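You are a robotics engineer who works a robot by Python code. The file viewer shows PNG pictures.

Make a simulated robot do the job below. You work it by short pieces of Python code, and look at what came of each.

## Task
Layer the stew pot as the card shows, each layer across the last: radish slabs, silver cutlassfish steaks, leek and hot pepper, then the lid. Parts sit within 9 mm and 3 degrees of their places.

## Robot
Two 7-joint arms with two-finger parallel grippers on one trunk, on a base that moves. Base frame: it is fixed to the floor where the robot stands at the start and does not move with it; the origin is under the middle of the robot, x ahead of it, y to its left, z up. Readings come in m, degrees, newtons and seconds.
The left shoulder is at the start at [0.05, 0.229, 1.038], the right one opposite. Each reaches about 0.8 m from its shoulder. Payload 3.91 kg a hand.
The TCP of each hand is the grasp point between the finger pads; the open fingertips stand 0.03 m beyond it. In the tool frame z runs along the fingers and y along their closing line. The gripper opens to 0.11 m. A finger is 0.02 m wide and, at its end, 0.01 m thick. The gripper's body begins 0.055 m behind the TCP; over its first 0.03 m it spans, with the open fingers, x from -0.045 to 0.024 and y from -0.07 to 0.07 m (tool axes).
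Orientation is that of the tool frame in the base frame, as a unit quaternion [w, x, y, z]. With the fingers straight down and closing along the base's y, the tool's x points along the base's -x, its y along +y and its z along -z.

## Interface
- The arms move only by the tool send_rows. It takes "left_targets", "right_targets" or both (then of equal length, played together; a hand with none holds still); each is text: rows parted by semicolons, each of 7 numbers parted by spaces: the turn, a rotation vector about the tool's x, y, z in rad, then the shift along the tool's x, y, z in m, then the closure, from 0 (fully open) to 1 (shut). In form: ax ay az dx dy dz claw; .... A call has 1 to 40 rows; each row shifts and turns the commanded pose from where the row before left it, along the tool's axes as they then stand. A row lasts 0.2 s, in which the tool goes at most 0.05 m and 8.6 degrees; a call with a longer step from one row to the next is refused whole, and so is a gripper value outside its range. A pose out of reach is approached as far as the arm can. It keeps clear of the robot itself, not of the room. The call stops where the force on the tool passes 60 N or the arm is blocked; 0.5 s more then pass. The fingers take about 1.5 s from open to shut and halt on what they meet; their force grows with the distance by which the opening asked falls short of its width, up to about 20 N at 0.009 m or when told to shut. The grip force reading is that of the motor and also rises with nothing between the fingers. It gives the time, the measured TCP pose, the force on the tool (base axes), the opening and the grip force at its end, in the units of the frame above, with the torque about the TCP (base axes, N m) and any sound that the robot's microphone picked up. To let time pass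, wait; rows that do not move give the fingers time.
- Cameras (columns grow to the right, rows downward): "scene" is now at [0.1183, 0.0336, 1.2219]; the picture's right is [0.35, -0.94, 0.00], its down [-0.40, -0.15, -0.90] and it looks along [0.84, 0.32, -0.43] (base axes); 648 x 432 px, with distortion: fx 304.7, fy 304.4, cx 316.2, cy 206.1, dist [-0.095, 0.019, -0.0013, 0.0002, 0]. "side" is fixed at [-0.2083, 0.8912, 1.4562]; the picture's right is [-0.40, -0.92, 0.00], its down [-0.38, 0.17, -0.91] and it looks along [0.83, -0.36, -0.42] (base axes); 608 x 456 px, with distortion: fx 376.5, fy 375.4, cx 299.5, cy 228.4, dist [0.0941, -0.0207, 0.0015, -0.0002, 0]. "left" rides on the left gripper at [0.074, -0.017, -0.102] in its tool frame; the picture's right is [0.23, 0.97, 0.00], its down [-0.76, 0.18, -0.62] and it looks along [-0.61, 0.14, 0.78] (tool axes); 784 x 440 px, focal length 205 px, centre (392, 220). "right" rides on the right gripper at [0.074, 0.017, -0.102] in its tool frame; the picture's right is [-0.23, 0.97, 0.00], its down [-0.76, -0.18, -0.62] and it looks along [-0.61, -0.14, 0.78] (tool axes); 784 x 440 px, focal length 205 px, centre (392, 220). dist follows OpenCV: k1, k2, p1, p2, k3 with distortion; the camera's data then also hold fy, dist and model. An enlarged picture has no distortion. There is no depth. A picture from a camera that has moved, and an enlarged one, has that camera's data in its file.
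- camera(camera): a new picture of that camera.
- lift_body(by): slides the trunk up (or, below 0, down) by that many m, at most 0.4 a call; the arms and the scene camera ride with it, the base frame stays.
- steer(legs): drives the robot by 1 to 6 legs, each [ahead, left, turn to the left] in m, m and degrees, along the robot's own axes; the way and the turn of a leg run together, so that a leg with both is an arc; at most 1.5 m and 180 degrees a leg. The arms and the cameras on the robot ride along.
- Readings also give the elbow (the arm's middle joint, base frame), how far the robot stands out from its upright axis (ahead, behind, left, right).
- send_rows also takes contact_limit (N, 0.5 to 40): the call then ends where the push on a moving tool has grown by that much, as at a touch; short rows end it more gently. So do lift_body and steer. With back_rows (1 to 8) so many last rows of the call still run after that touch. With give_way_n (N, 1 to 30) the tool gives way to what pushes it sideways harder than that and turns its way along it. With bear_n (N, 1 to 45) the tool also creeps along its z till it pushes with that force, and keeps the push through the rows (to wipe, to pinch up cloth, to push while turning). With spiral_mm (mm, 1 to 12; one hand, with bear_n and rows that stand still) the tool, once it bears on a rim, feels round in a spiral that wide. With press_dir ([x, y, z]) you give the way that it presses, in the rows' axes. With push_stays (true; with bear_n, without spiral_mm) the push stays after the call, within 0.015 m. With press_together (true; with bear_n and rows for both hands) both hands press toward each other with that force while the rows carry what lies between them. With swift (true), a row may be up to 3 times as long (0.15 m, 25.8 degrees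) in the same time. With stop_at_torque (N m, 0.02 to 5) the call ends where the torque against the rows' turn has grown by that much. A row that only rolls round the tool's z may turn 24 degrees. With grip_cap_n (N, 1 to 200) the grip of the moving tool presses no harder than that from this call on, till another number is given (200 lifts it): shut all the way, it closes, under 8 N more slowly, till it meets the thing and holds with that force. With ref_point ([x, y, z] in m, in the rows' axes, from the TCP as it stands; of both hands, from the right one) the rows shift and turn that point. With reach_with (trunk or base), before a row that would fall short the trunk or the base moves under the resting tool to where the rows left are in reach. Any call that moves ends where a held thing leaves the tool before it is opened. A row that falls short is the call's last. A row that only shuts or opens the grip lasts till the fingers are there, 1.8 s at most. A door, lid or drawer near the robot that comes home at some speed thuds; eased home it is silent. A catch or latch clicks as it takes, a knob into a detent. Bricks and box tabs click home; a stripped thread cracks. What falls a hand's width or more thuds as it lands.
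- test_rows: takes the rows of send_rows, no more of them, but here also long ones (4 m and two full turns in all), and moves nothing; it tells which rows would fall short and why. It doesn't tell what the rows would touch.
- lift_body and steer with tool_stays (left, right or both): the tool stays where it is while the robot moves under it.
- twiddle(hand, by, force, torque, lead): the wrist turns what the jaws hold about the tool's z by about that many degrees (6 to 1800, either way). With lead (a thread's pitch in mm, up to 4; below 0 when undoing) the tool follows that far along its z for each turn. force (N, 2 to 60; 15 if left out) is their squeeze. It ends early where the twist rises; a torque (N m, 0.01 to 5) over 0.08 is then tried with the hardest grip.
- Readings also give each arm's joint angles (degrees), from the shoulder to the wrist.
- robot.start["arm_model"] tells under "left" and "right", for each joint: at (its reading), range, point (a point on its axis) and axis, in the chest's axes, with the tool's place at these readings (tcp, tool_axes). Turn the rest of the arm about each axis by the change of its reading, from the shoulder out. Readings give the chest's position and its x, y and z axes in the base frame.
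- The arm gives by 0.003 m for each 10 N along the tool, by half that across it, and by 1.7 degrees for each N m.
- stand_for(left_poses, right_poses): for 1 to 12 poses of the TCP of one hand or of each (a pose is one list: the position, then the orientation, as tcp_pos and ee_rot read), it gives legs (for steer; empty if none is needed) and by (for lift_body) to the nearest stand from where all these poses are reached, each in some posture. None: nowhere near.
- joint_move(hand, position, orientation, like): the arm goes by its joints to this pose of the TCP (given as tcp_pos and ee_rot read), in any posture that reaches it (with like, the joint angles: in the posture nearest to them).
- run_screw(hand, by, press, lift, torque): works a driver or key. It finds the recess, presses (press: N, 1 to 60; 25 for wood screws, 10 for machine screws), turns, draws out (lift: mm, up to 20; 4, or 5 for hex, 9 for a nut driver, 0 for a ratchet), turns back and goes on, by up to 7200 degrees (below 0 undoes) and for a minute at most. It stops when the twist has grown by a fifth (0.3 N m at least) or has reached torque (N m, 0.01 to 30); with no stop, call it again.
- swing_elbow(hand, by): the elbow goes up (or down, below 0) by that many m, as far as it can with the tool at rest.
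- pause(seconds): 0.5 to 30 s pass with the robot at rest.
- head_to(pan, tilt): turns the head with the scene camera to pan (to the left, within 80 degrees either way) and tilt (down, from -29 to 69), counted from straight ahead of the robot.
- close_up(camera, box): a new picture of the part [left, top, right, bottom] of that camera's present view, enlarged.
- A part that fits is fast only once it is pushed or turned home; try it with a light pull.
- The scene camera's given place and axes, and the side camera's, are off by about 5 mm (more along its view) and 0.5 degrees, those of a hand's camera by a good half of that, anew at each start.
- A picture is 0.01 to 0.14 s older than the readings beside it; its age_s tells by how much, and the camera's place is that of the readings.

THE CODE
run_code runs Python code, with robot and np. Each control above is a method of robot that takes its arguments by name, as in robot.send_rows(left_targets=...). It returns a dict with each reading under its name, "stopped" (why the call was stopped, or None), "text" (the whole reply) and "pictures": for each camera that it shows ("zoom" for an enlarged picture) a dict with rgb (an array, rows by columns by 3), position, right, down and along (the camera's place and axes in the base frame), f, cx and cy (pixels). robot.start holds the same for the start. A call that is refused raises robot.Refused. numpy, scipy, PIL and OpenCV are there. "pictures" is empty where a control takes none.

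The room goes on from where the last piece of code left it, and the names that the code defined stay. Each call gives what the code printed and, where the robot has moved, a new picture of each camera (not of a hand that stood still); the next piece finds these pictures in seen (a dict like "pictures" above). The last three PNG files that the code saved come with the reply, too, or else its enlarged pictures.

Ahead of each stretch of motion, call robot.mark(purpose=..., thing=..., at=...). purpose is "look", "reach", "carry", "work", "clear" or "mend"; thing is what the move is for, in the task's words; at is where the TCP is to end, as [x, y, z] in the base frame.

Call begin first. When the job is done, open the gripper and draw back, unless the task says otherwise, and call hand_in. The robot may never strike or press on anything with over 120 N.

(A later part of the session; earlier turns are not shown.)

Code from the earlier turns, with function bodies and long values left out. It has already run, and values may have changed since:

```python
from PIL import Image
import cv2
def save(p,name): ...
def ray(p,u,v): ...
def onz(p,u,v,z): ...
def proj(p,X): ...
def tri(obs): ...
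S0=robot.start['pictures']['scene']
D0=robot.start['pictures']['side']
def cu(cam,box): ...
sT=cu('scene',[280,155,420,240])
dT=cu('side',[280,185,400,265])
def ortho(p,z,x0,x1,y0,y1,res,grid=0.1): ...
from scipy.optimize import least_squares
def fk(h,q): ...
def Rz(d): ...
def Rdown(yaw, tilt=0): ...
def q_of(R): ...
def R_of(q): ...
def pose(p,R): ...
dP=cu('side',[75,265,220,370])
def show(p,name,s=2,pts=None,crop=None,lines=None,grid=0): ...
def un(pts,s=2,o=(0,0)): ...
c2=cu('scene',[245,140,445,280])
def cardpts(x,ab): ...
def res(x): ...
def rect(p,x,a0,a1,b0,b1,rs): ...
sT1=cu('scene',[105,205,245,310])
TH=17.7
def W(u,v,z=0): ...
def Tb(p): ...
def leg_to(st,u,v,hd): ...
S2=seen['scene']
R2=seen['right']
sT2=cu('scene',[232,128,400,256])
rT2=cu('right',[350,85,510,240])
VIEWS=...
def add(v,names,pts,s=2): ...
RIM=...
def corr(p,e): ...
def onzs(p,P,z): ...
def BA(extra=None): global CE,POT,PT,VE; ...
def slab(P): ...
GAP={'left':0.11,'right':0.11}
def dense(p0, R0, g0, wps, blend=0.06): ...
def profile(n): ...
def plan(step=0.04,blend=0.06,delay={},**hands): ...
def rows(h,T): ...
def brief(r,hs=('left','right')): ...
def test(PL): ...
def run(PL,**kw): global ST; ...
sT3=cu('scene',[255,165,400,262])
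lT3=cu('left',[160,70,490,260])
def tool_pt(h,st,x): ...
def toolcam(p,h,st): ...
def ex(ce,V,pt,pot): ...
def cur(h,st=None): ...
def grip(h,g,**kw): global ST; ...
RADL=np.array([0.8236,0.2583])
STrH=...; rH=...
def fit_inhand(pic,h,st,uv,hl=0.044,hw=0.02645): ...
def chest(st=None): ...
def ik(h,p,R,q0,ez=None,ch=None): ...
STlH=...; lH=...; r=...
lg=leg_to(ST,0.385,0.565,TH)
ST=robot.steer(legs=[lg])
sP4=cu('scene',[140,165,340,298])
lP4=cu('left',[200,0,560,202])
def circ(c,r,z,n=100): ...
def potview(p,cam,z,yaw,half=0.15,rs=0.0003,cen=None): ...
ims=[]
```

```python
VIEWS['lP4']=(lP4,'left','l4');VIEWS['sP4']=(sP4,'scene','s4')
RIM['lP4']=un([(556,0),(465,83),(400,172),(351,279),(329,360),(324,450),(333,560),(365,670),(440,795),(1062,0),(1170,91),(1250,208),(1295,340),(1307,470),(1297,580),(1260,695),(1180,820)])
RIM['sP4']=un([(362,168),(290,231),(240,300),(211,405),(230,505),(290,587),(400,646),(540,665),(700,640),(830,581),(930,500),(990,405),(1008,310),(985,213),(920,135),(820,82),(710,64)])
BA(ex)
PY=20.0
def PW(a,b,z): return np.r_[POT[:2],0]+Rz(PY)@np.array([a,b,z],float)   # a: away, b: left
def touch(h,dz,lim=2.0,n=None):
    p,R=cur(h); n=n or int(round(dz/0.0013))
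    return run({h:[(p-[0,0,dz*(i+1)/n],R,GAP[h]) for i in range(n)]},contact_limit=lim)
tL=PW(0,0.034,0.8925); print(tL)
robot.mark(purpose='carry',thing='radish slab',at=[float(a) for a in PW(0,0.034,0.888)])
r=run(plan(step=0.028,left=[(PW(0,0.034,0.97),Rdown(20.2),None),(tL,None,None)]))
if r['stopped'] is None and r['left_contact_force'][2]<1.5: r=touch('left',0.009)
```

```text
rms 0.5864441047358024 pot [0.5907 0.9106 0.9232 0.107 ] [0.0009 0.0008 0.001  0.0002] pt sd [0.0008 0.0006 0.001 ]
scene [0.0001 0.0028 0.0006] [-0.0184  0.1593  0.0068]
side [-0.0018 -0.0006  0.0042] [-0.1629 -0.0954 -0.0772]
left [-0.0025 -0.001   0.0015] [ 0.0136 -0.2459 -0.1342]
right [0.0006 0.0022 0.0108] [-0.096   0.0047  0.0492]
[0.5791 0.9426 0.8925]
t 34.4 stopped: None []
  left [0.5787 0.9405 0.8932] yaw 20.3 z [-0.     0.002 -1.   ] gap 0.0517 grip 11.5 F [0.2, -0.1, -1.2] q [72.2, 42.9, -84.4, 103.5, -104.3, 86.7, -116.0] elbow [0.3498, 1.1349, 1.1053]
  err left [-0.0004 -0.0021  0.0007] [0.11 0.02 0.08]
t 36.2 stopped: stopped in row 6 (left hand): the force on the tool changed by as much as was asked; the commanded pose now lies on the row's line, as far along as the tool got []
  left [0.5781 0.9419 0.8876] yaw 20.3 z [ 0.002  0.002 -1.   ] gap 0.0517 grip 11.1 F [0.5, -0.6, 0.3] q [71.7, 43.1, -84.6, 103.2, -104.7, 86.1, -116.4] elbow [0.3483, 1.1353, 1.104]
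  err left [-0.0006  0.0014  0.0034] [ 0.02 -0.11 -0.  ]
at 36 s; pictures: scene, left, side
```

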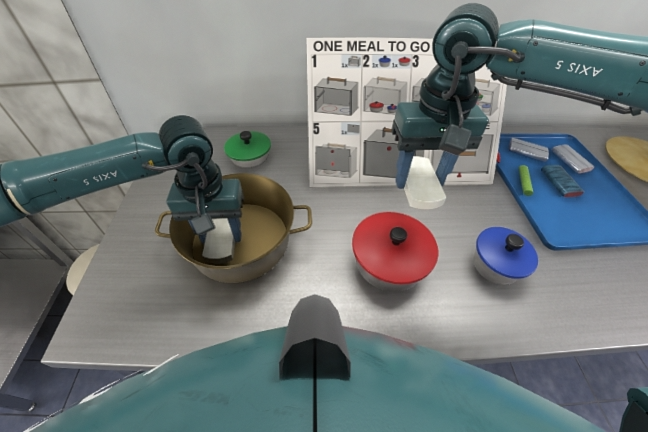

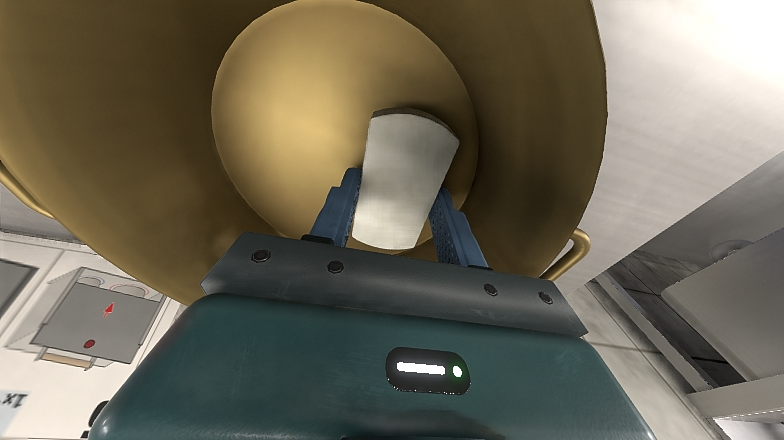

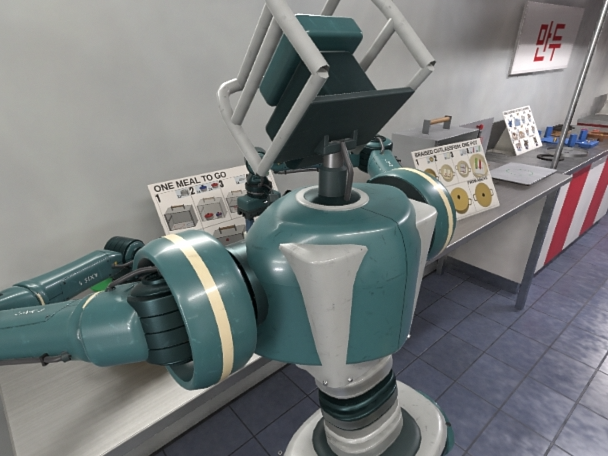

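```python
from scipy.spatial import ConvexHull
def fishM(L,Wd,T,n=3.0):
    a=np.linspace(0,2*np.pi,40,endpoint=False); y=Wd/2*np.sign(np.cos(a))*abs(np.cos(a))**(2/n); z=T/2*np.sign(np.sin(a))*abs(np.sin(a))**(2/n)
    return np.r_[np.c_[np.full(40,L/2),y,z],np.c_[np.full(40,-L/2),y,z]]
def revM(prof,k=1.0):
    a=np.linspace(0,2*np.pi,32,endpoint=False)
    return np.vstack([np.c_[np.full(32,x),r*np.cos(a),k*r*np.sin(a)] for x,r in prof])
def hulld(uv,P):
    E=ConvexHull(uv).equations; return (P@E[:,:2].T+E[:,2]).max(1)
def contour(p,seed,kind):
    im=cv2.GaussianBlur(p['rgb'],(0,0),0.7).astype(float); R,G,B=im[...,0],im[...,1],im[...,2]
    m={'fish':R>0.55*B,'leek':G>B*1.05+8,'pep':R>B*1.1+10}[kind].astype(np.uint8)
    m=cv2.morphologyEx(m,cv2.MORPH_OPEN,np.ones((3,3),np.uint8))
    n,lab=cv2.connectedComponents(m); k=lab[int(seed[1]),int(seed[0])]
    cs,_=cv2.findContours((lab==k).astype(np.uint8),cv2.RETR_EXTERNAL,cv2.CHAIN_APPROX_NONE)
    return max(cs,key=len)[::3,0].astype(float)
def fitobj(kind,model,x0,views):
    D=[]
    for p,cam in views:
        c=corr(p,CE[cam]); D.append((c,contour(p,proj(c,np.array(x0[:3]))[0],kind)))
    def f(x):
        M=model(x[4:])@Rz(x[3]).T+x[:3]
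        return np.concatenate([hulld(proj(c,M),P)+0.4 for c,P in D])
    s=least_squares(f,x0,x_scale=[.001]*3+[1]+[max(abs(a)*0.05,1e-4) for a in x0[4:]],loss='soft_l1')
    print(kind,s.x,'rms',s.fun.std().round(2),'table',Tb(s.x[:3])); return s.x
V4=[(sT2,'scene'),(rT2,'right'),(dT,'side'),(sT1,'scene')]
FL=fitobj('fish',lambda a:fishM(*a),[1.06,0.32,0.861,72,.09,.05,.016,3],V4)
FR=fitobj('fish',lambda a:fishM(*a),[1.06,0.2,0.861,28,.09,.05,.016,3],V4)
LK=fitobj('leek',lambda a:revM([(a[0]/2,a[1]),(-a[0]/2,a[1])],a[2]),[0.925,0.355,0.862,0,.09,.01,1],[(sT2,'scene'),(lT3,'left'),(dT,'side'),(sT1,'scene'),(sT3,'scene')])
print(onz(corr(sT2,CE['scene']),146,78,0.86))
PP=fitobj('pep',lambda a:revM([(a[0]/2,a[4]),(a[0]/2-a[2],a[1]),(-a[0]/2+a[3],a[1]),(-a[0]/2,a[5])],a[6]),[*onz(corr(sT2,CE['scene']),146,78,0.86),10,.09,.008,.01,.02,.004,.002,1],[(sT2,'scene'),(sT1,'scene'),(sT,'scene')])
```

```text
code30:4: RuntimeWarning: divide by zero encountered in power
  a=np.linspace(0,2*np.pi,40,endpoint=False); y=Wd/2*np.sign(np.cos(a))*abs(np.cos(a))**(2/n); z=T/2*np.sign(np.sin(a))*abs(np.sin(a))**(2/n)
code30:4: RuntimeWarning: invalid value encountered in multiply
  a=np.linspace(0,2*np.pi,40,endpoint=False); y=Wd/2*np.sign(np.cos(a))*abs(np.cos(a))**(2/n); z=T/2*np.sign(np.sin(a))*abs(np.sin(a))**(2/n)
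Traceback (most recent call last):
  File "code30", line 28, in <module>
    FL=fitobj('fish',lambda a:fishM(*a),[1.06,0.32,0.861,72,.09,.05,.016,3],V4)
  File "code30", line 25, in fitobj
    s=least_squares(f,x0,x_scale=[.001]*3+[1]+[max(abs(a)*0.05,1e-4) for a in x0[4:]],loss='soft_l1')
  File "code30", line 24, in f
    return np.concatenate([hulld(proj(c,M),P)+0.4 for c,P in D])
                           ~~~~~^^^^^^^^^^^^^
  File "code30", line 10, in hulld
    E=ConvexHull(uv).equations; return (P@E[:,:2].T+E[:,2]).max(1)
      ~~~~~~~~~~^^^^
ValueError: Points cannot contain NaN
at 36 s; pictures: none, as the robot has not moved
```

```python
c2_=corr(sT2,CE['scene'])
sd={'FL':onz(c2_,278,72,0.861),'FR':onz(c2_,426,103,0.861),'LK':onz(c2_,171,180,0.861),'PP':onz(c2_,146,78,0.86)};print(sd)
tiles=[]
for p,cam in V4:
    c=corr(p,CE[cam]); im=p['rgb'].copy()
    for k,kind in [('FL','fish'),('FR','fish'),('LK','leek'),('PP','pep')]:
        for u,v in contour(p,proj(c,sd[k])[0],kind): im[int(v),int(u)]=(255,255,0)
    t=np.zeros((460,784,3),np.uint8); t[:im.shape[0],:im.shape[1]]=im; tiles.append(t)
Image.fromarray(np.vstack([np.hstack(tiles[:2]),np.hstack(tiles[2:])])).save('a.png')
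for nm_,fn in [('FL',lambda:fitobj('fish',lambda a:fishM(*a[:3],np.clip(a[3],1.5,8)),[*sd['FL'],72,.09,.05,.016,3],V4[:3])),
 ('FR',lambda:fitobj('fish',lambda a:fishM(*a[:3],np.clip(a[3],1.5,8)),[*sd['FR'],28,.09,.05,.016,3],V4)),
 ('LK',lambda:fitobj('leek',lambda a:revM([(a[0]/2,a[1]),(-a[0]/2,a[1])],a[2]),[*sd['LK'],0,.09,.01,1],[(sT2,'scene'),(lT3,'left'),(dT,'side'),(sT1,'scene'),(sT3,'scene')])),
 ('PP',lambda:fitobj('pep',lambda a:revM([(a[0]/2,a[4]),(a[0]/2-a[2],a[1]),(-a[0]/2+a[3],a[1]),(-a[0]/2,a[5])],a[6]),[*sd['PP'],10,.09,.008,.01,.02,.004,.002,1],[(sT2,'scene'),(sT1,'scene'),(sT,'scene')]))]:
    try: globals()[nm_]=fn()
    except Exception as e: print(nm_,e)
```

```text
{'FL': array([1.049 , 0.3205, 0.861 ]), 'FR': array([1.0465, 0.2089, 0.861 ]), 'LK': array([0.9194, 0.3503, 0.861 ]), 'PP': array([1.0149, 0.4104, 0.86  ])}
fish [ 1.0516  0.3216  0.8606 78.3662  0.0912  0.0546  0.0191  2.9296] rms 0.56 table [ 1.0996 -0.0133  0.8606]
fish [ 1.0495  0.2106  0.86   30.4902  0.0901  0.0549  0.0192  2.9852] rms 0.66 table [ 1.0639 -0.1184  0.86  ]
leek [ 0.9218  0.3509  0.8602 -1.937   0.0897  0.0104  0.7797] rms 0.73 table [0.9848 0.054  0.8602]
pep [1.0164 0.4131 0.8589 8.2403 0.0875 0.0087 0.0074 0.0209 0.0055 0.0032
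 0.7697] rms 0.94 table [1.0939 0.0845 0.8589]
at 36 s; pictures: a.png
```

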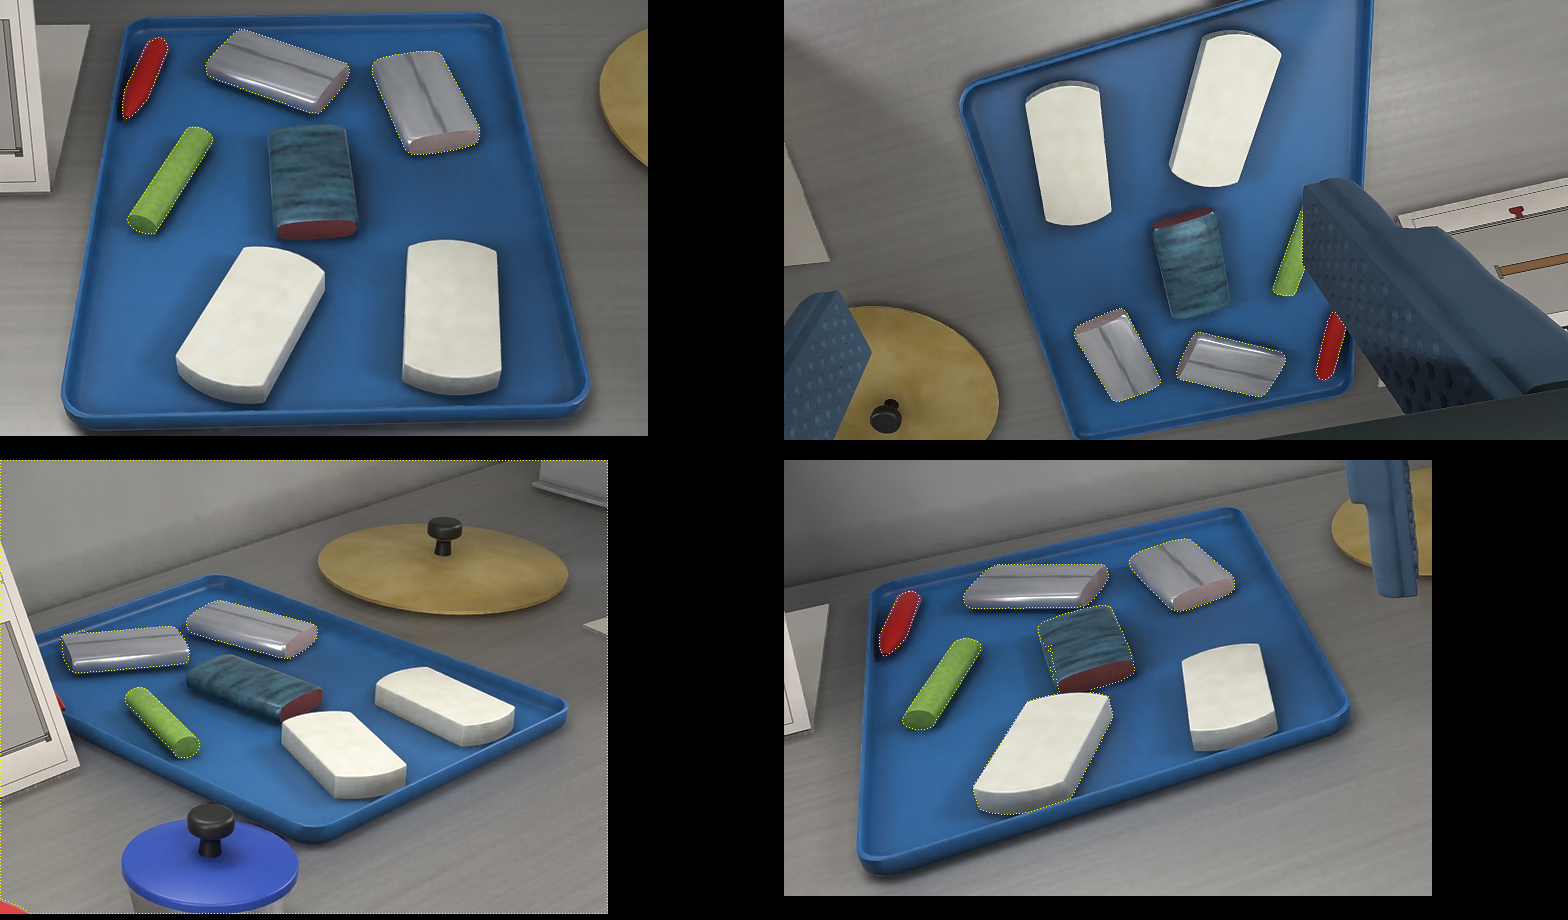

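```python
Dc=corr(D0,CE['side']); c0=np.array([0.375,0.078,0]); C0=Rz(17.4)
for n_,(u,v) in dict(ringfront=(470,310),ringfront2=(480,288),ringrear=(575,295),waist=(493,272),thigh0=(470,325),thigh1=(455,335),thigh2=(428,355),knee=(380,395),chest=(470,230)).items():
    o,d=ray(Dc,u,v); o=C0.T@(o-c0); d=C0.T@d
    print(n_,[(o+d*(y-o[1])/d[1])[[0,2]].round(3) for y in (-0.06,0,0.06)])
robot.mark(purpose='clear',thing='radish slab',at=[float(a) for a in W(0.82,0.86,1.04)])
r=grip('left',0.064)
p,R=cur('left')
tR=PW(-0.0017,-0.034,0.0)
PL=plan(step=0.035,delay={'right':2},left=[([*p[:2],1.0],None,None),(W(0.82,0.87,1.04),Rdown(10,10),0.1)],right=[(tR+[0,0,1.01],Rdown(19.7),None),(tR+[0,0,0.915],None,None)])
print([round(float(np.linalg.norm((a[0]-b[0])[:2])),3) for a,b in zip(PL['left'],PL['right'])])
robot.mark(purpose='carry',thing='radish slab',at=[float(a) for a in tR+[0,0,0.887]])
r=run(PL)
rP5=cu('right',[250,20,650,245]); show(rP5,'a.png'); ST5=ST
```

```text
ringfront [array([0.069, 0.742]), array([0.046, 0.785]), array([0.024, 0.827])]
ringfront2 [array([0.055, 0.828]), array([0.034, 0.865]), array([0.012, 0.903])]
ringrear [array([-0.15 ,  0.916]), array([-0.159,  0.948]), array([-0.169,  0.98 ])]
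waist [array([0.032, 0.893]), array([0.012, 0.926]), array([-0.008,  0.96 ])]
thigh0 [array([0.059, 0.692]), array([0.038, 0.737]), array([0.016, 0.782])]
thigh1 [array([0.096, 0.629]), array([0.072, 0.678]), array([0.048, 0.727])]
thigh2 [array([0.171, 0.491]), array([0.142, 0.549]), array([0.114, 0.606])]
knee [array([0.342, 0.153]), array([0.304, 0.231]), array([0.265, 0.308])]
chest [array([0.115, 0.993]), array([0.09, 1.02]), array([0.065, 1.048])]
t 36.9 stopped: None []
  left [0.5781 0.942  0.8875] yaw 20.3 z [ 0.002  0.002 -1.   ] gap 0.0635 grip 0.1 F [0.6, -0.5, -1.3] q [71.7, 43.1, -84.6, 103.2, -104.7, 86.1, -116.4] elbow [0.3472, 1.1298, 1.1004]
[0.342, 0.342, 0.335, 0.314, 0.282, 0.253, 0.229, 0.208, 0.191, 0.177, 0.173, 0.181, 0.201, 0.213, 0.217]
t 40.3 stopped: None []
  left [0.5202 1.0781 1.038 ] yaw 9.8 z [ 0.17   0.027 -0.985] gap 0.0992 grip 0.0 F [-0.5, -0.2, 0.4] q [82.3, 71.2, -71.4, 114.7, -93.4, 93.2, -144.3] elbow [0.2146, 1.1878, 1.1663]
  right [0.5976 0.8776 0.9156] yaw 19.8 z [-0.002  0.002 -1.   ] gap 0.0517 grip 11.6 F [0.5, -0.1, -1.2] q [87.8, -6.8, -100.8, 69.5, -88.3, 79.1, -106.8] elbow [0.5943, 0.5823, 1.1611]
  err left [ 0.0035 -0.     -0.002 ] [-0.17  0.09 -0.23]
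  err right [-0.0032 -0.0005  0.0006] [0.09 0.13 0.11]
at 40 s; pictures: scene, right, left, side, a.png
```

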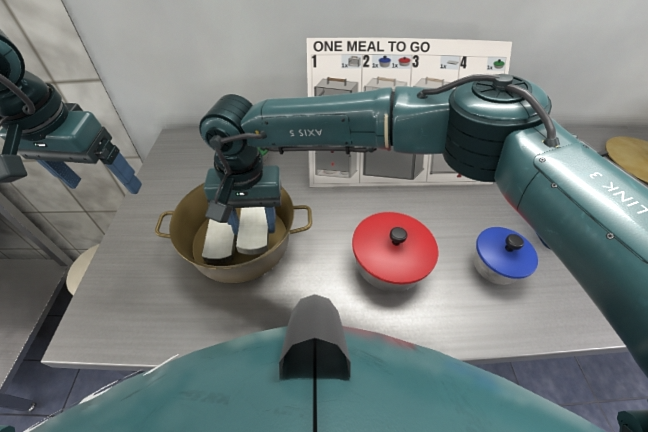

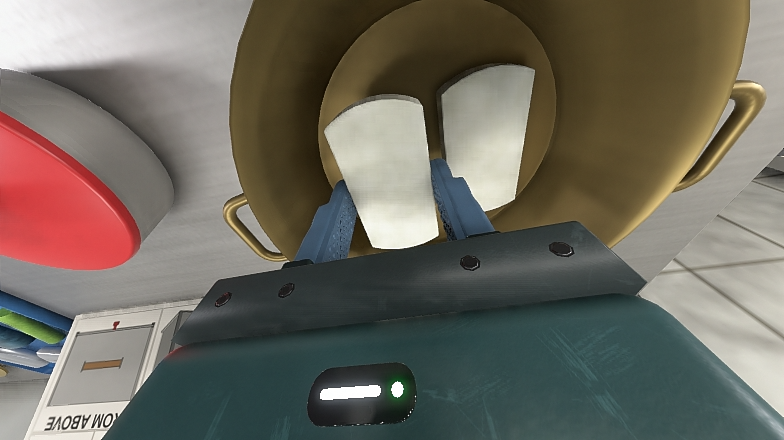

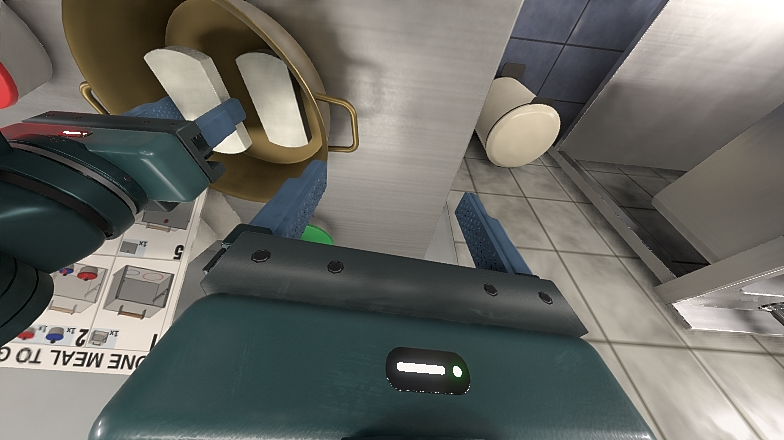

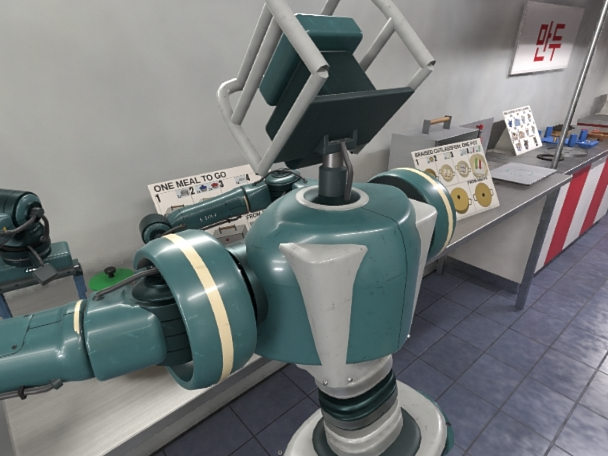

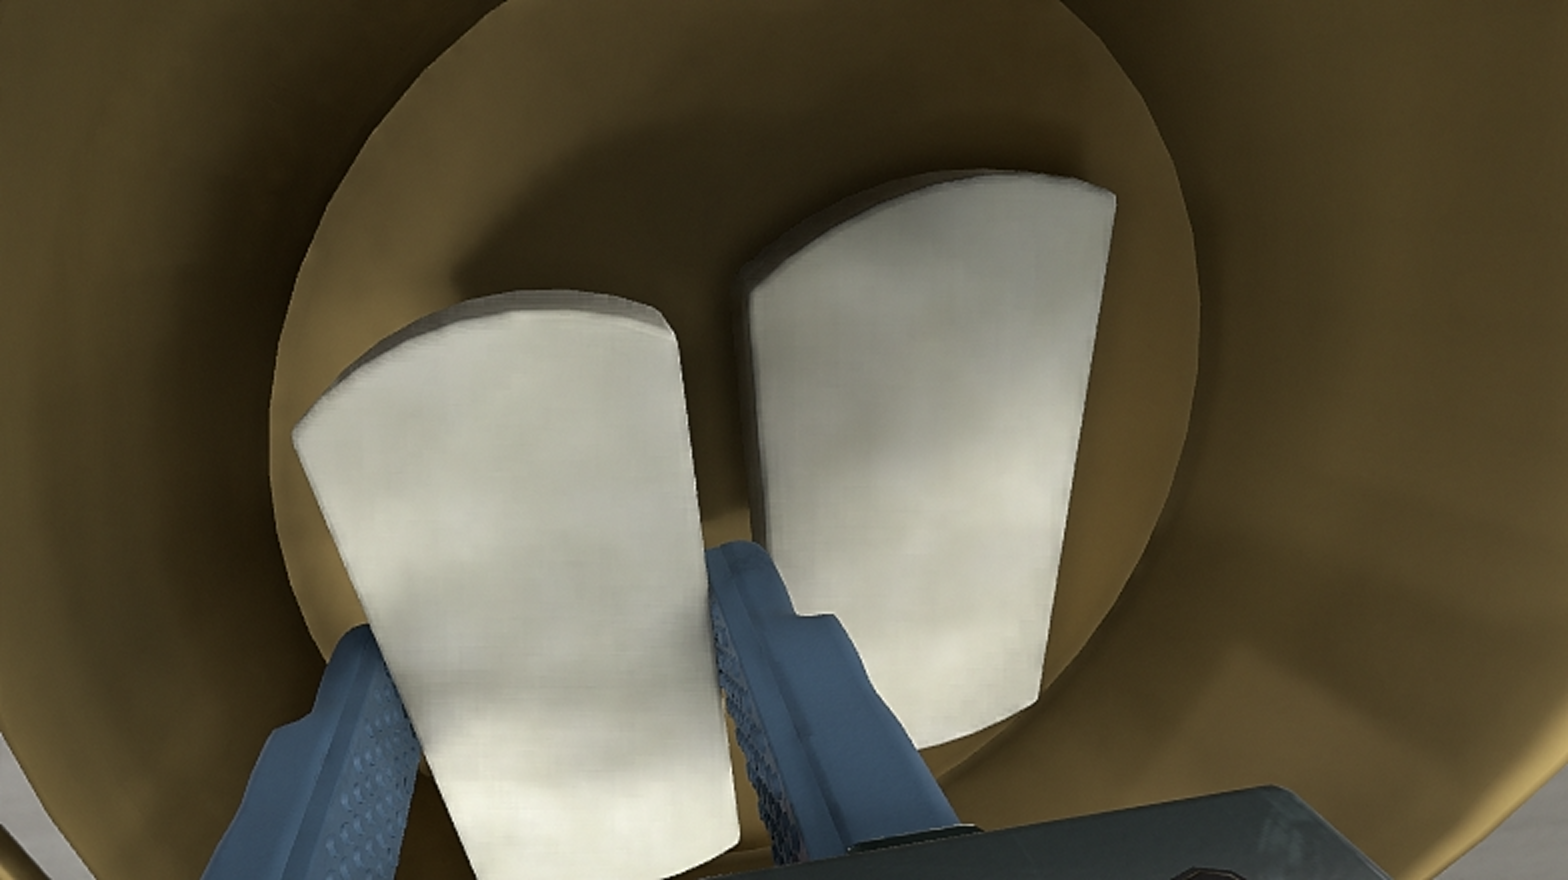

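```python
def PF(p): return (np.atleast_2d(p)-np.r_[POT[:2],0])@Rz(PY)
c=corr(rP5,CE['right'])
print(PF(onzs(c,un([(750,293),(1116,198),(1038,701),(770,560)]),0.868)))
print('floor circle',[round(float(np.hypot(*a[:2])),4) for a in PF(onzs(c,un([(505,0),(375,130),(270,430),(320,645),(1060,0),(1170,150),(1200,320),(1130,570),(960,765)]),0.852))])
def campos(h,pic): return pic['position']-cur(h)[1]@np.array([0.074,0.017 if h=='right' else -0.017,-0.1024])
print(PF(cur('right')[0]),PF(campos('right',rP5)))
print(PF(onzs(c,un([(678,341),(293,438),(740,843)]),campos('right',rP5)[2]-0.0199)))
```

```text
[[-0.0459  0.0075  0.868 ]
 [-0.0456  0.0607  0.868 ]
 [ 0.0441  0.0612  0.868 ]
 [-0.0012  0.0075  0.868 ]]
floor circle [0.0904, 0.0904, 0.0904, 0.0899, 0.0899, 0.0899, 0.0895, 0.0886, 0.09]
[[-0.0048 -0.0334  0.9156]] [[-0.0056 -0.0333  0.9174]]
[[-0.0479 -0.007   0.8975]
 [-0.0483 -0.0599  0.8975]
 [ 0.042  -0.0074  0.8975]]
at 40 s; pictures: none, as the robot has not moved
```

```python
p,R=cur('right')
r=run(plan(step=0.012,right=[(p+Rz(PY)@[0.0025,-0.0007,-0.025],Rdown(19.8),None)]))
if r['stopped'] is None and r['right_contact_force'][2]<1.5:
    r=touch('right',0.009)
    print(PF(cur('right')[0]))
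    if r['stopped'] and cur('right')[0][2]<0.890:
        robot.mark(purpose='clear',thing='radish slab',at=[float(a) for a in W(0.80,0.42,1.04)])
        r=grip('right',0.0575)
```

```text
t 41.4 stopped: None []
  right [0.6019 0.879  0.8905] yaw 19.8 z [-0.002  0.002 -1.   ] gap 0.0517 grip 11.4 F [-0.3, -0.2, -1.2] q [85.2, -7.5, -102.5, 66.9, -89.8, 77.0, -108.1] elbow [0.5916, 0.5849, 1.145]
  err right [ 0.0017  0.0012 -0.0001] [0.09 0.13 0.01]
t 43.0 stopped: stopped in row 6 (right hand): the force on the tool changed by as much as was asked; the commanded pose now lies on the row's line, as far along as the tool got []
  right [0.6028 0.8779 0.886 ] yaw 19.7 z [-0.003  0.004 -1.   ] gap 0.0517 grip 10.7 F [0.0, 0.7, -0.5] q [84.8, -7.4, -102.7, 66.9, -90.0, 76.6, -108.2] elbow [0.5908, 0.5849, 1.1426]
  err right [ 0.0009 -0.0011  0.0045] [ 0.11  0.02 -0.11]
[[ 0.0002 -0.0349  0.886 ]]
t 43.6 stopped: None []
  right [0.6024 0.878  0.886 ] yaw 19.8 z [ 0.    -0.002 -1.   ] gap 0.0577 grip 0.0 F [-0.2, -0.1, -0.3] q [84.8, -7.8, -102.9, 66.5, -90.0, 77.0, -108.2] elbow [0.5915, 0.585, 1.1461]
at 44 s; pictures: scene, right, side
```

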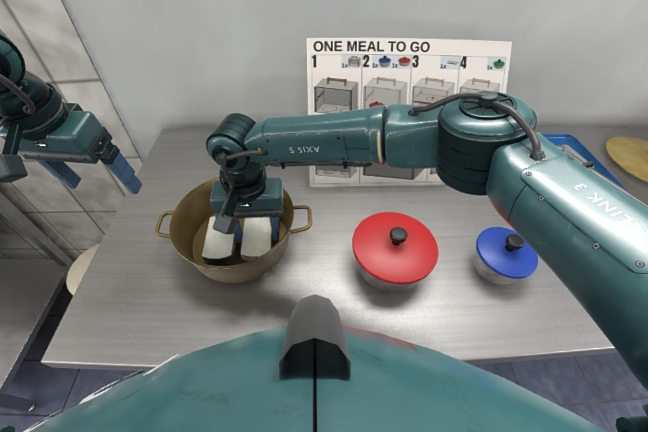

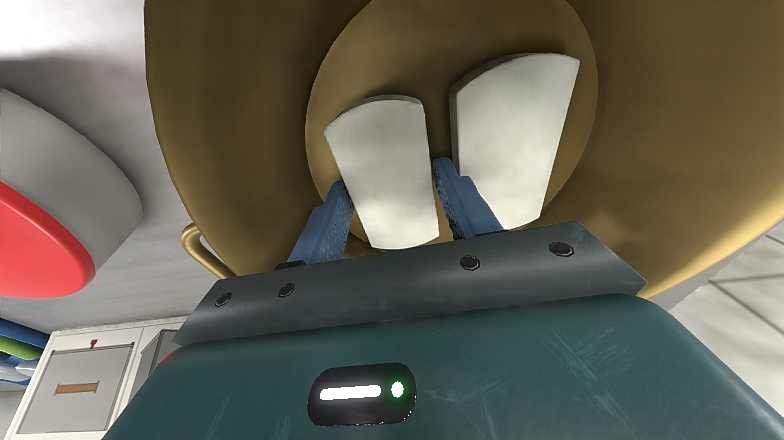

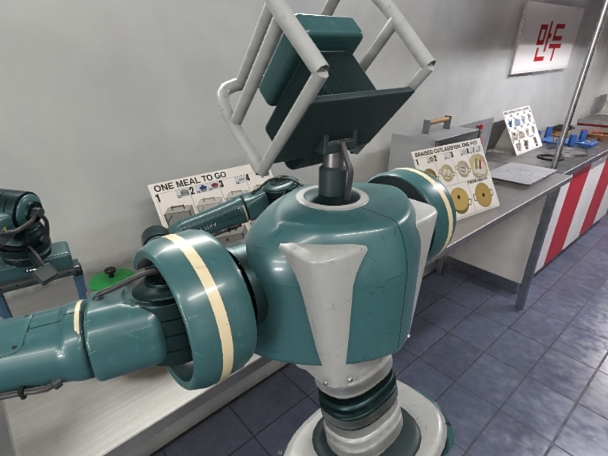

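```python
def cardcloud(TL,TR,BR,BL):
    a,b=np.meshgrid(np.linspace(0,1,60),np.linspace(0,1,45));a=a.ravel()[:,None];b=b.ravel()[:,None]
    TL,TR,BR,BL=map(np.array,(TL,TR,BR,BL)); return (1-b)*((1-a)*TL+a*TR)+b*((1-a)*BL+a*BR)
S2c=corr(S2,CE['scene']);S0c=corr(S0,CE['scene'])
k1TR=tri([(S0c,288,100),(Dc,267,161),(S2c,224,39)])[0];k1BR=tri([(S0c,285,193),(Dc,296,240),(S2c,235,183),(corr(lT3,CE['left']),573,344)])[0];k1BL=tri([(S0c,155,191),(Dc,187,283),(S2c,62,186)])[0]
k2TL=tri([(S2c,524,107),(corr(c2,CE['scene']),90,79),(corr(R2,CE['right']),239,237)])[0];k2BL=tri([(S2c,480,289),(corr(c2,CE['scene']),153,413),(corr(R2,CE['right']),272,89)])[0]
print([Tb(a) for a in (k1TR,k1BR,k1BL,k2TL,k2BL)])
K1=cardcloud(k1TR+k1BL-k1BR,k1TR,k1BR,k1BL); dd=np.array([0.0783,-0.4148,0]); K2=cardcloud(k2TL,k2TL+dd,k2BL+dd,k2BL)
def segd(K,a,b):
    d=b-a;t=np.clip((K-a)@d/(d@d+1e-12),0,1);return np.linalg.norm(K-a-t[:,None]*d,axis=1).min()
def boxd(K,p,R,lo,hi):
    Q=(K-p)@R; return np.linalg.norm(np.maximum(np.maximum(np.array(lo)-Q,Q-np.array(hi)),0),axis=1).min()
def handd(K,p,R,gap=0.11):
    hw=max(0.066,gap/2+0.018)
    return min(boxd(K,p,R,(-.045,-hw,-.115),(.026,hw,-.055)),boxd(K,p,R,(-.012,-gap/2-.016,-.055),(.012,gap/2+.016,.03)),boxd(K,p,R,(.02,-.045,-.135),(.105,.045,-.08)),segd(K,p-R[:,2]*.12,p-R[:,2]*.19)-.05)
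def check(h,p,R,stand,ez=-0.06,gap=0.11,zc=1.178):
    ch=(W(stand[0],stand[1],zc),Rz(TH+stand[2])); p=np.array(p)
    best=min([ik(h,p,R,np.array([85,15,-95,70,-90,75,j7],float),ez,ch) for j7 in(-120,0,100)],key=lambda a:a[1]); q,e=best
    pts=fk(h,q)[2]@ch[1].T+ch[0]; K=np.r_[K1,K2]
    print(h,'q',q.round(),'err %.4f'%e,'reach %.3f'%np.linalg.norm(pts[5]-pts[1]),'clear elbow %.3f fore %.3f hand %.3f'%(segd(K,pts[1],pts[3])-.065,segd(K,pts[3],pts[5])-.045,handd(K,p,R,gap)))
def tcp_for(c,R,zfloor,clear=0.003):
    # TCP so that the tool axis passes through c and the lowest fingertip corner is clear above the floor
    drop=0.03*-R[2,2]+0.01*abs(R[2,0]); z=zfloor+clear+drop
    return np.array(c)+R[:,2]*(z-c[2])/R[2,2]
ZF=0.852
RFL=Rdown(FL[3]-90,18);RFR=Rdown(FR[3],15)
gFL=tcp_for([*FL[:2],ZF+.009],RFL,ZF);gFR=tcp_for([*FR[:2],ZF+.009],RFR,ZF);print(gFL,gFR)
for stand in [(0.47,0.08,-12),(0.47,0.05,-8),(0.47,0.1,-16),(0.46,0.06,-12)]:
    print(stand);check('left',gFL,RFL,stand);check('right',gFR,RFR,stand,gap=.076)
check('right',PW(-.0305,.007,.903),Rdown(-70,15),(0.385,0.57,0));check('left',PW(.0305-.008,0,.903),Rdown(20,18),(0.385,0.57,0))
```

```text
[array([1.132 , 0.1364, 1.1101]), array([0.9813, 0.1342, 0.8534]), array([0.9733, 0.5497, 0.8565]), array([ 0.869 , -0.3419,  1.1109]), array([ 0.7214, -0.3259,  0.849 ])]
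[1.0434 0.3233 0.8866] [1.0436 0.2071 0.8866]
(0.47, 0.08, -12)
left q [  79.    9.  -92.   55. -106.   65. -148.] err 0.0000 reach 0.559 clear elbow 0.163 fore 0.069 hand 0.047
right q [  79.   15.  -91.   60. -103.   67. -158.] err 0.0000 reach 0.549 clear elbow 0.059 fore 0.064 hand 0.185
(0.47, 0.05, -8)
left q [  79.    8.  -92.   54. -105.   65. -152.] err 0.0000 reach 0.561 clear elbow 0.175 fore 0.072 hand 0.047
right q [  79.   19.  -91.   65. -105.   68. -151.] err 0.0000 reach 0.535 clear elbow 0.034 fore 0.039 hand 0.185
(0.47, 0.1, -16)
left q [  79.   13.  -92.   58. -107.   66. -144.] err 0.0000 reach 0.553 clear elbow 0.150 fore 0.066 hand 0.047
right q [  79.   10.  -91.   53. -101.   67. -164.] err 0.0000 reach 0.565 clear elbow 0.084 fore 0.087 hand 0.185
(0.46, 0.06, -12)
left q [  79.   12.  -92.   56. -106.   65. -150.] err 0.0000 reach 0.558 clear elbow 0.171 fore 0.071 hand 0.047
right q [  79.   11.  -91.   55. -103.   67. -159.] err 0.0000 reach 0.560 clear elbow 0.061 fore 0.066 hand 0.185
right q [  78.  -18.  -93.   57. -104.   99.  -16.] err 0.0000 reach 0.555 clear elbow 0.291 fore 0.262 hand 0.159
left q [  77.   36.  -92.  107. -120.   80. -103.] err 0.0000 reach 0.397 clear elbow 0.493 fore 0.250 hand 0.114
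at 44 s; pictures: none, as the robot has not moved
```

```python
def REL(x,y,z):
    c,C=chest(); return np.r_[(c+C@[x,y,0])[:2],z]
def HD(): return ST['robot x, y, heading'][2]
p,R=cur('right')
robot.mark(purpose='clear',thing='radish slab',at=[float(a) for a in REL(0.47,-0.16,1.03)])
PL=plan(step=0.032,blend=0.04,delay={'left':4},right=[([*p[:2],0.915],None,None),([*p[:2],1.01],None,0.06),(REL(0.47,-0.16,1.03),Rdown(HD()+15,10),0.076)],left=[(REL(0.46,0.10,1.04),Rdown(HD()-17,18),0.11)])
print([round(float(np.linalg.norm((a[0]-b[0])[:2])),3) for a,b in zip(PL['left'],PL['right'])])
r=run(PL)
lP6=cu('left',[230,0,550,180]); sP6=cu('scene',[150,170,320,283]); show(sP6,'a.png')
def rectl(a,b,ha,hb,rs=0.0003,half=0.15):
    return np.array([[(half-(b+sb*hb))/rs,(half-(a+sa*ha))/rs] for sa,sb in[(1,1),(1,-1),(-1,-1),(-1,1)]]).round().astype(np.int32)
im=potview(sP6,'scene',0.868,PY); cv2.polylines(im,[rectl(0,.032,.044,.0265),rectl(0,-.032,.044,.0265)],True,(255,0,0)); Image.fromarray(im[200:800,200:800]).save('b.png')
```

```text
[0.216, 0.216, 0.216, 0.216, 0.218, 0.222, 0.226, 0.231, 0.236, 0.241, 0.246, 0.251, 0.256, 0.259, 0.26]
t 47.0 stopped: None []
  right [0.6977 0.6294 1.029 ] yaw 32.2 z [ 0.15   0.097 -0.984] gap 0.0758 grip 0.1 F [0.1, -0.5, -0.1] q [99.9, 43.4, -95.2, 107.3, -90.3, 82.4, -131.2] elbow [0.6006, 0.3178, 1.2154]
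  left [0.6146 0.8728 1.0402] yaw 0.0 z [ 0.304  0.002 -0.953] gap 0.1082 grip 0.1 F [0.3, -0.2, -0.4] q [85.2, 36.0, -75.9, 112.0, -104.6, 92.6, -123.1] elbow [0.387, 1.1148, 1.1596]
  err right [-0.0018  0.0017 -0.001 ] [ 0.27 -0.19  0.19]
  err left [-0.0002 -0.0009  0.0002] [0.11 0.28 0.02]
at 47 s; pictures: scene, right, left, side, a.png, b.png
```

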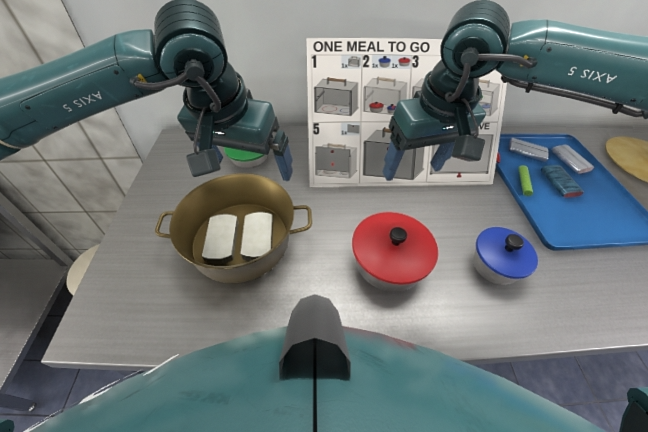

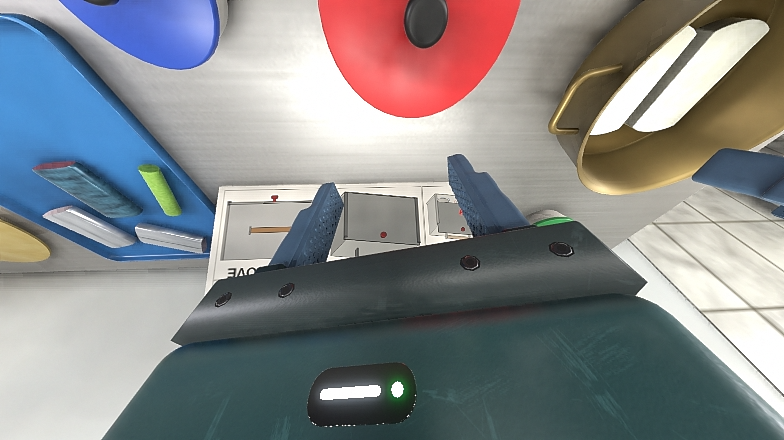

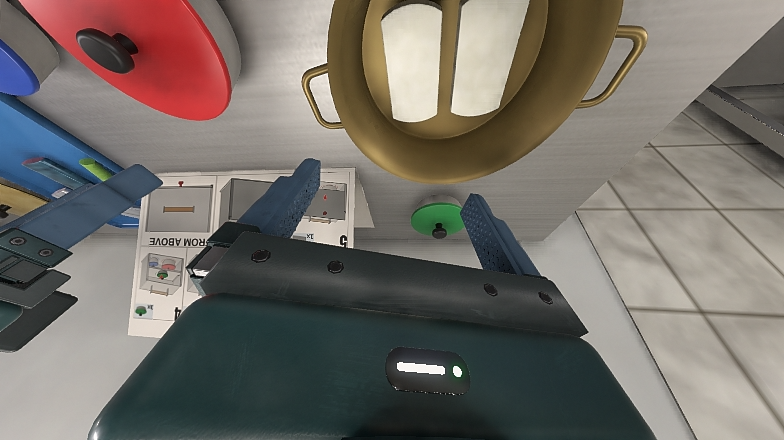

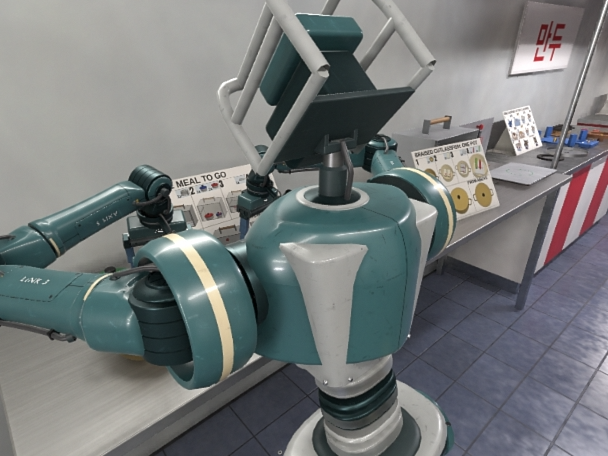

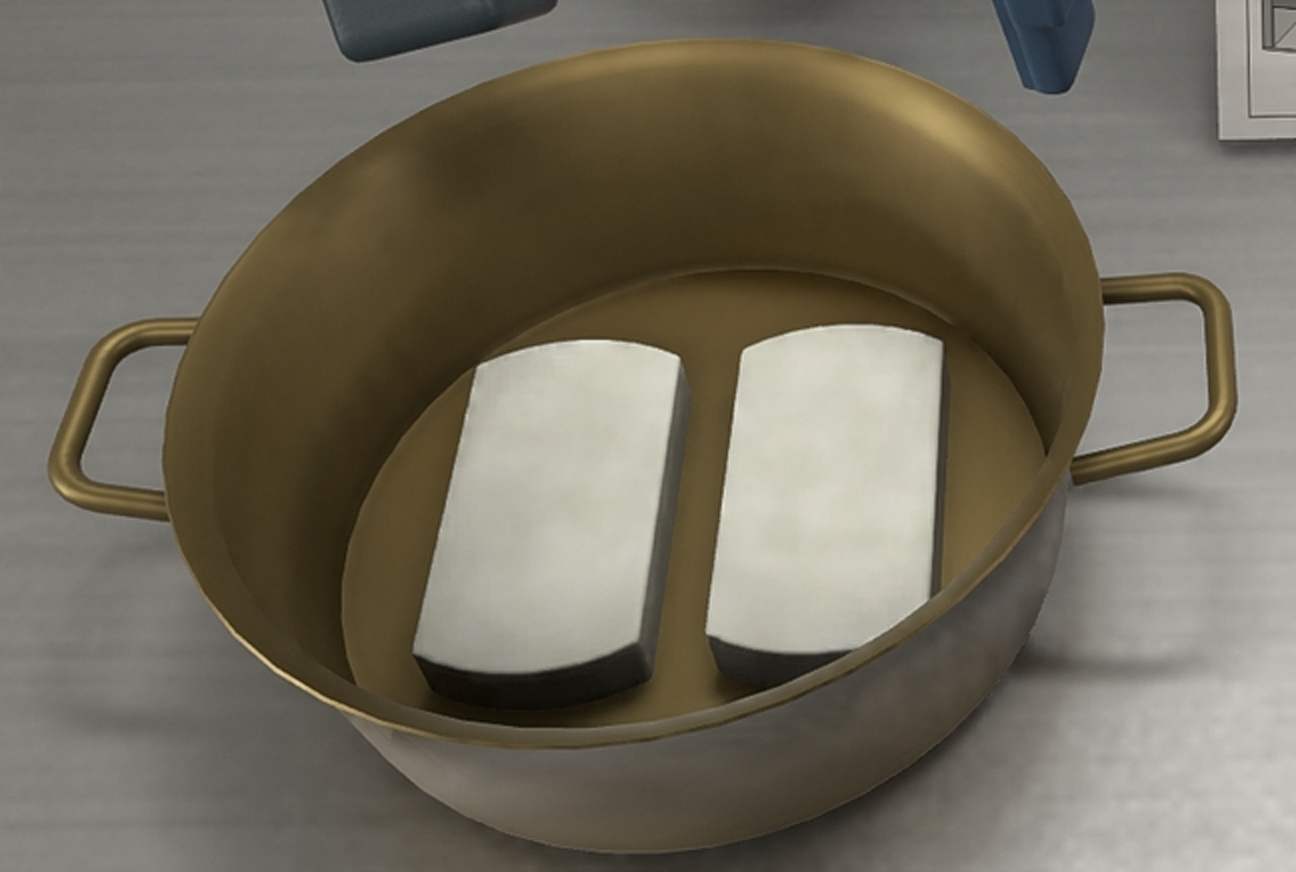

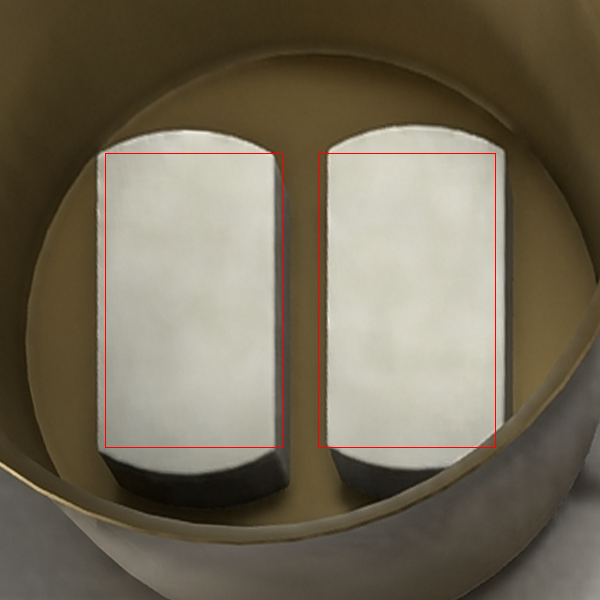

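```python
robot.mark(purpose='reach',thing='silver cutlassfish steak',at=[float(a) for a in gFL])
lg=leg_to(ST,0.465,0.095,TH-12);print(lg)
ST=robot.steer(legs=[lg]);brief(ST);print(Tb(ST['chest position']),HD()-TH)
PL=plan(step=0.035,left=[(gFL+[-0.015,0,0.11],RFL,0.11),(gFL+[0,0,0.035],None,None)]); test(PL)
test(plan(step=0.035,left=[(gFL+[-0.015,0,0.11],RFL,0.11),(gFL,None,None)]))
print([round(float(handd(K1,a,b)),3) for a,b,g in PL['left']])
```

```text
[0.1247, -0.4468, -11.3]
t 51.6 stopped: None []
  left [0.8591 0.3753 1.0418] yaw -10.8 z [ 0.301 -0.054 -0.952] gap 0.1082 grip 0.0 F [0.1, 0.1, 0.5] q [85.1, 36.1, -75.9, 112.1, -104.6, 92.5, -123.1] elbow [0.6804, 0.6528, 1.1577]
  right [0.8961 0.1183 1.03  ] yaw 21.2 z [ 0.166  0.067 -0.984] gap 0.0758 grip 0.0 F [0.4, -0.4, -0.9] q [99.9, 43.3, -95.2, 107.2, -90.2, 82.5, -131.2] elbow [0.7371, -0.1691, 1.2184]
[0.4618 0.0932 1.1774] -12.2
10 rows; every row is in reach
11 rows; every row is in reach
[0.074, 0.058, 0.036, 0.033, 0.044, 0.053, 0.055, 0.054, 0.052, 0.052]
at 52 s; pictures: scene, right, left, side
```

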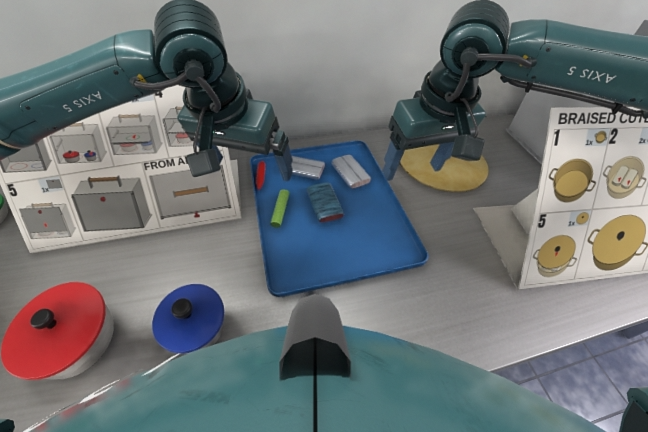

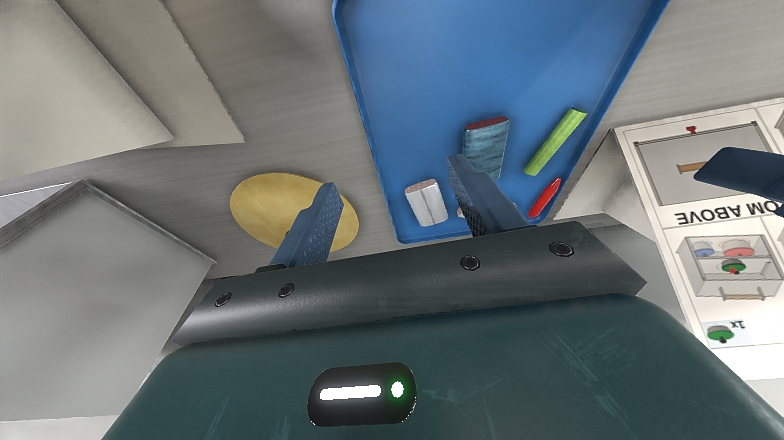

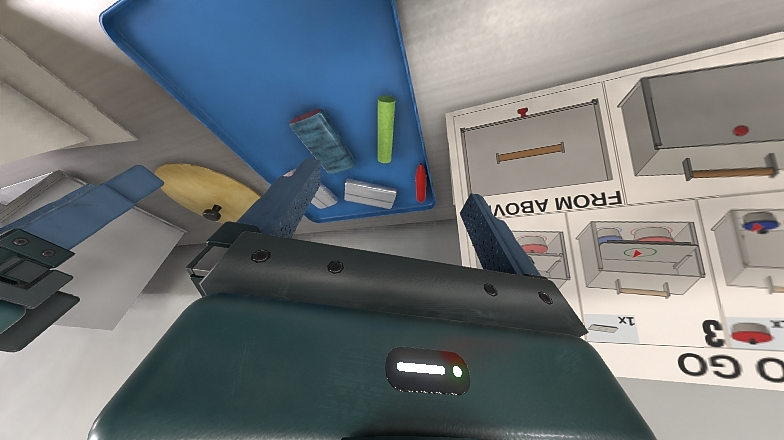

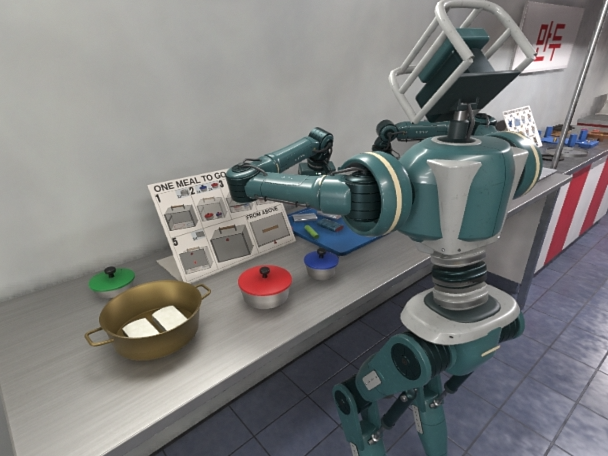

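```python
lT7=cu('left',[325,145,455,218]); rT7=cu('right',[480,165,610,238])
r=run(plan(step=0.035,left=[(gFL+[-0.03,-0.005,0.11],RFL,0.11),(gFL+[0,0,0.035],None,None)]))
lT8=cu('left',[290,30,630,221]);ST8=ST
c=corr(lT8,CE['left']); show(lT8,'a.png',lines=[proj(c,fishM(*FL[4:])@Rz(FL[3]).T+FL[:3])]); show(lT7,'b.png')
```

```text
t 54.1 stopped: None []
  left [1.0428 0.3221 0.9192] yaw -12.0 z [ 0.299 -0.067 -0.952] gap 0.1082 grip 0.0 F [-1.0, 0.1, -0.2] q [78.4, 6.8, -82.6, 51.9, -111.0, 71.6, -151.6] elbow [0.7387, 0.5105, 1.1175]
  err left [-0.0006 -0.0012 -0.0024] [-0.17  0.21 -0.36]
at 54 s; pictures: scene, left, side, a.png, b.png
```

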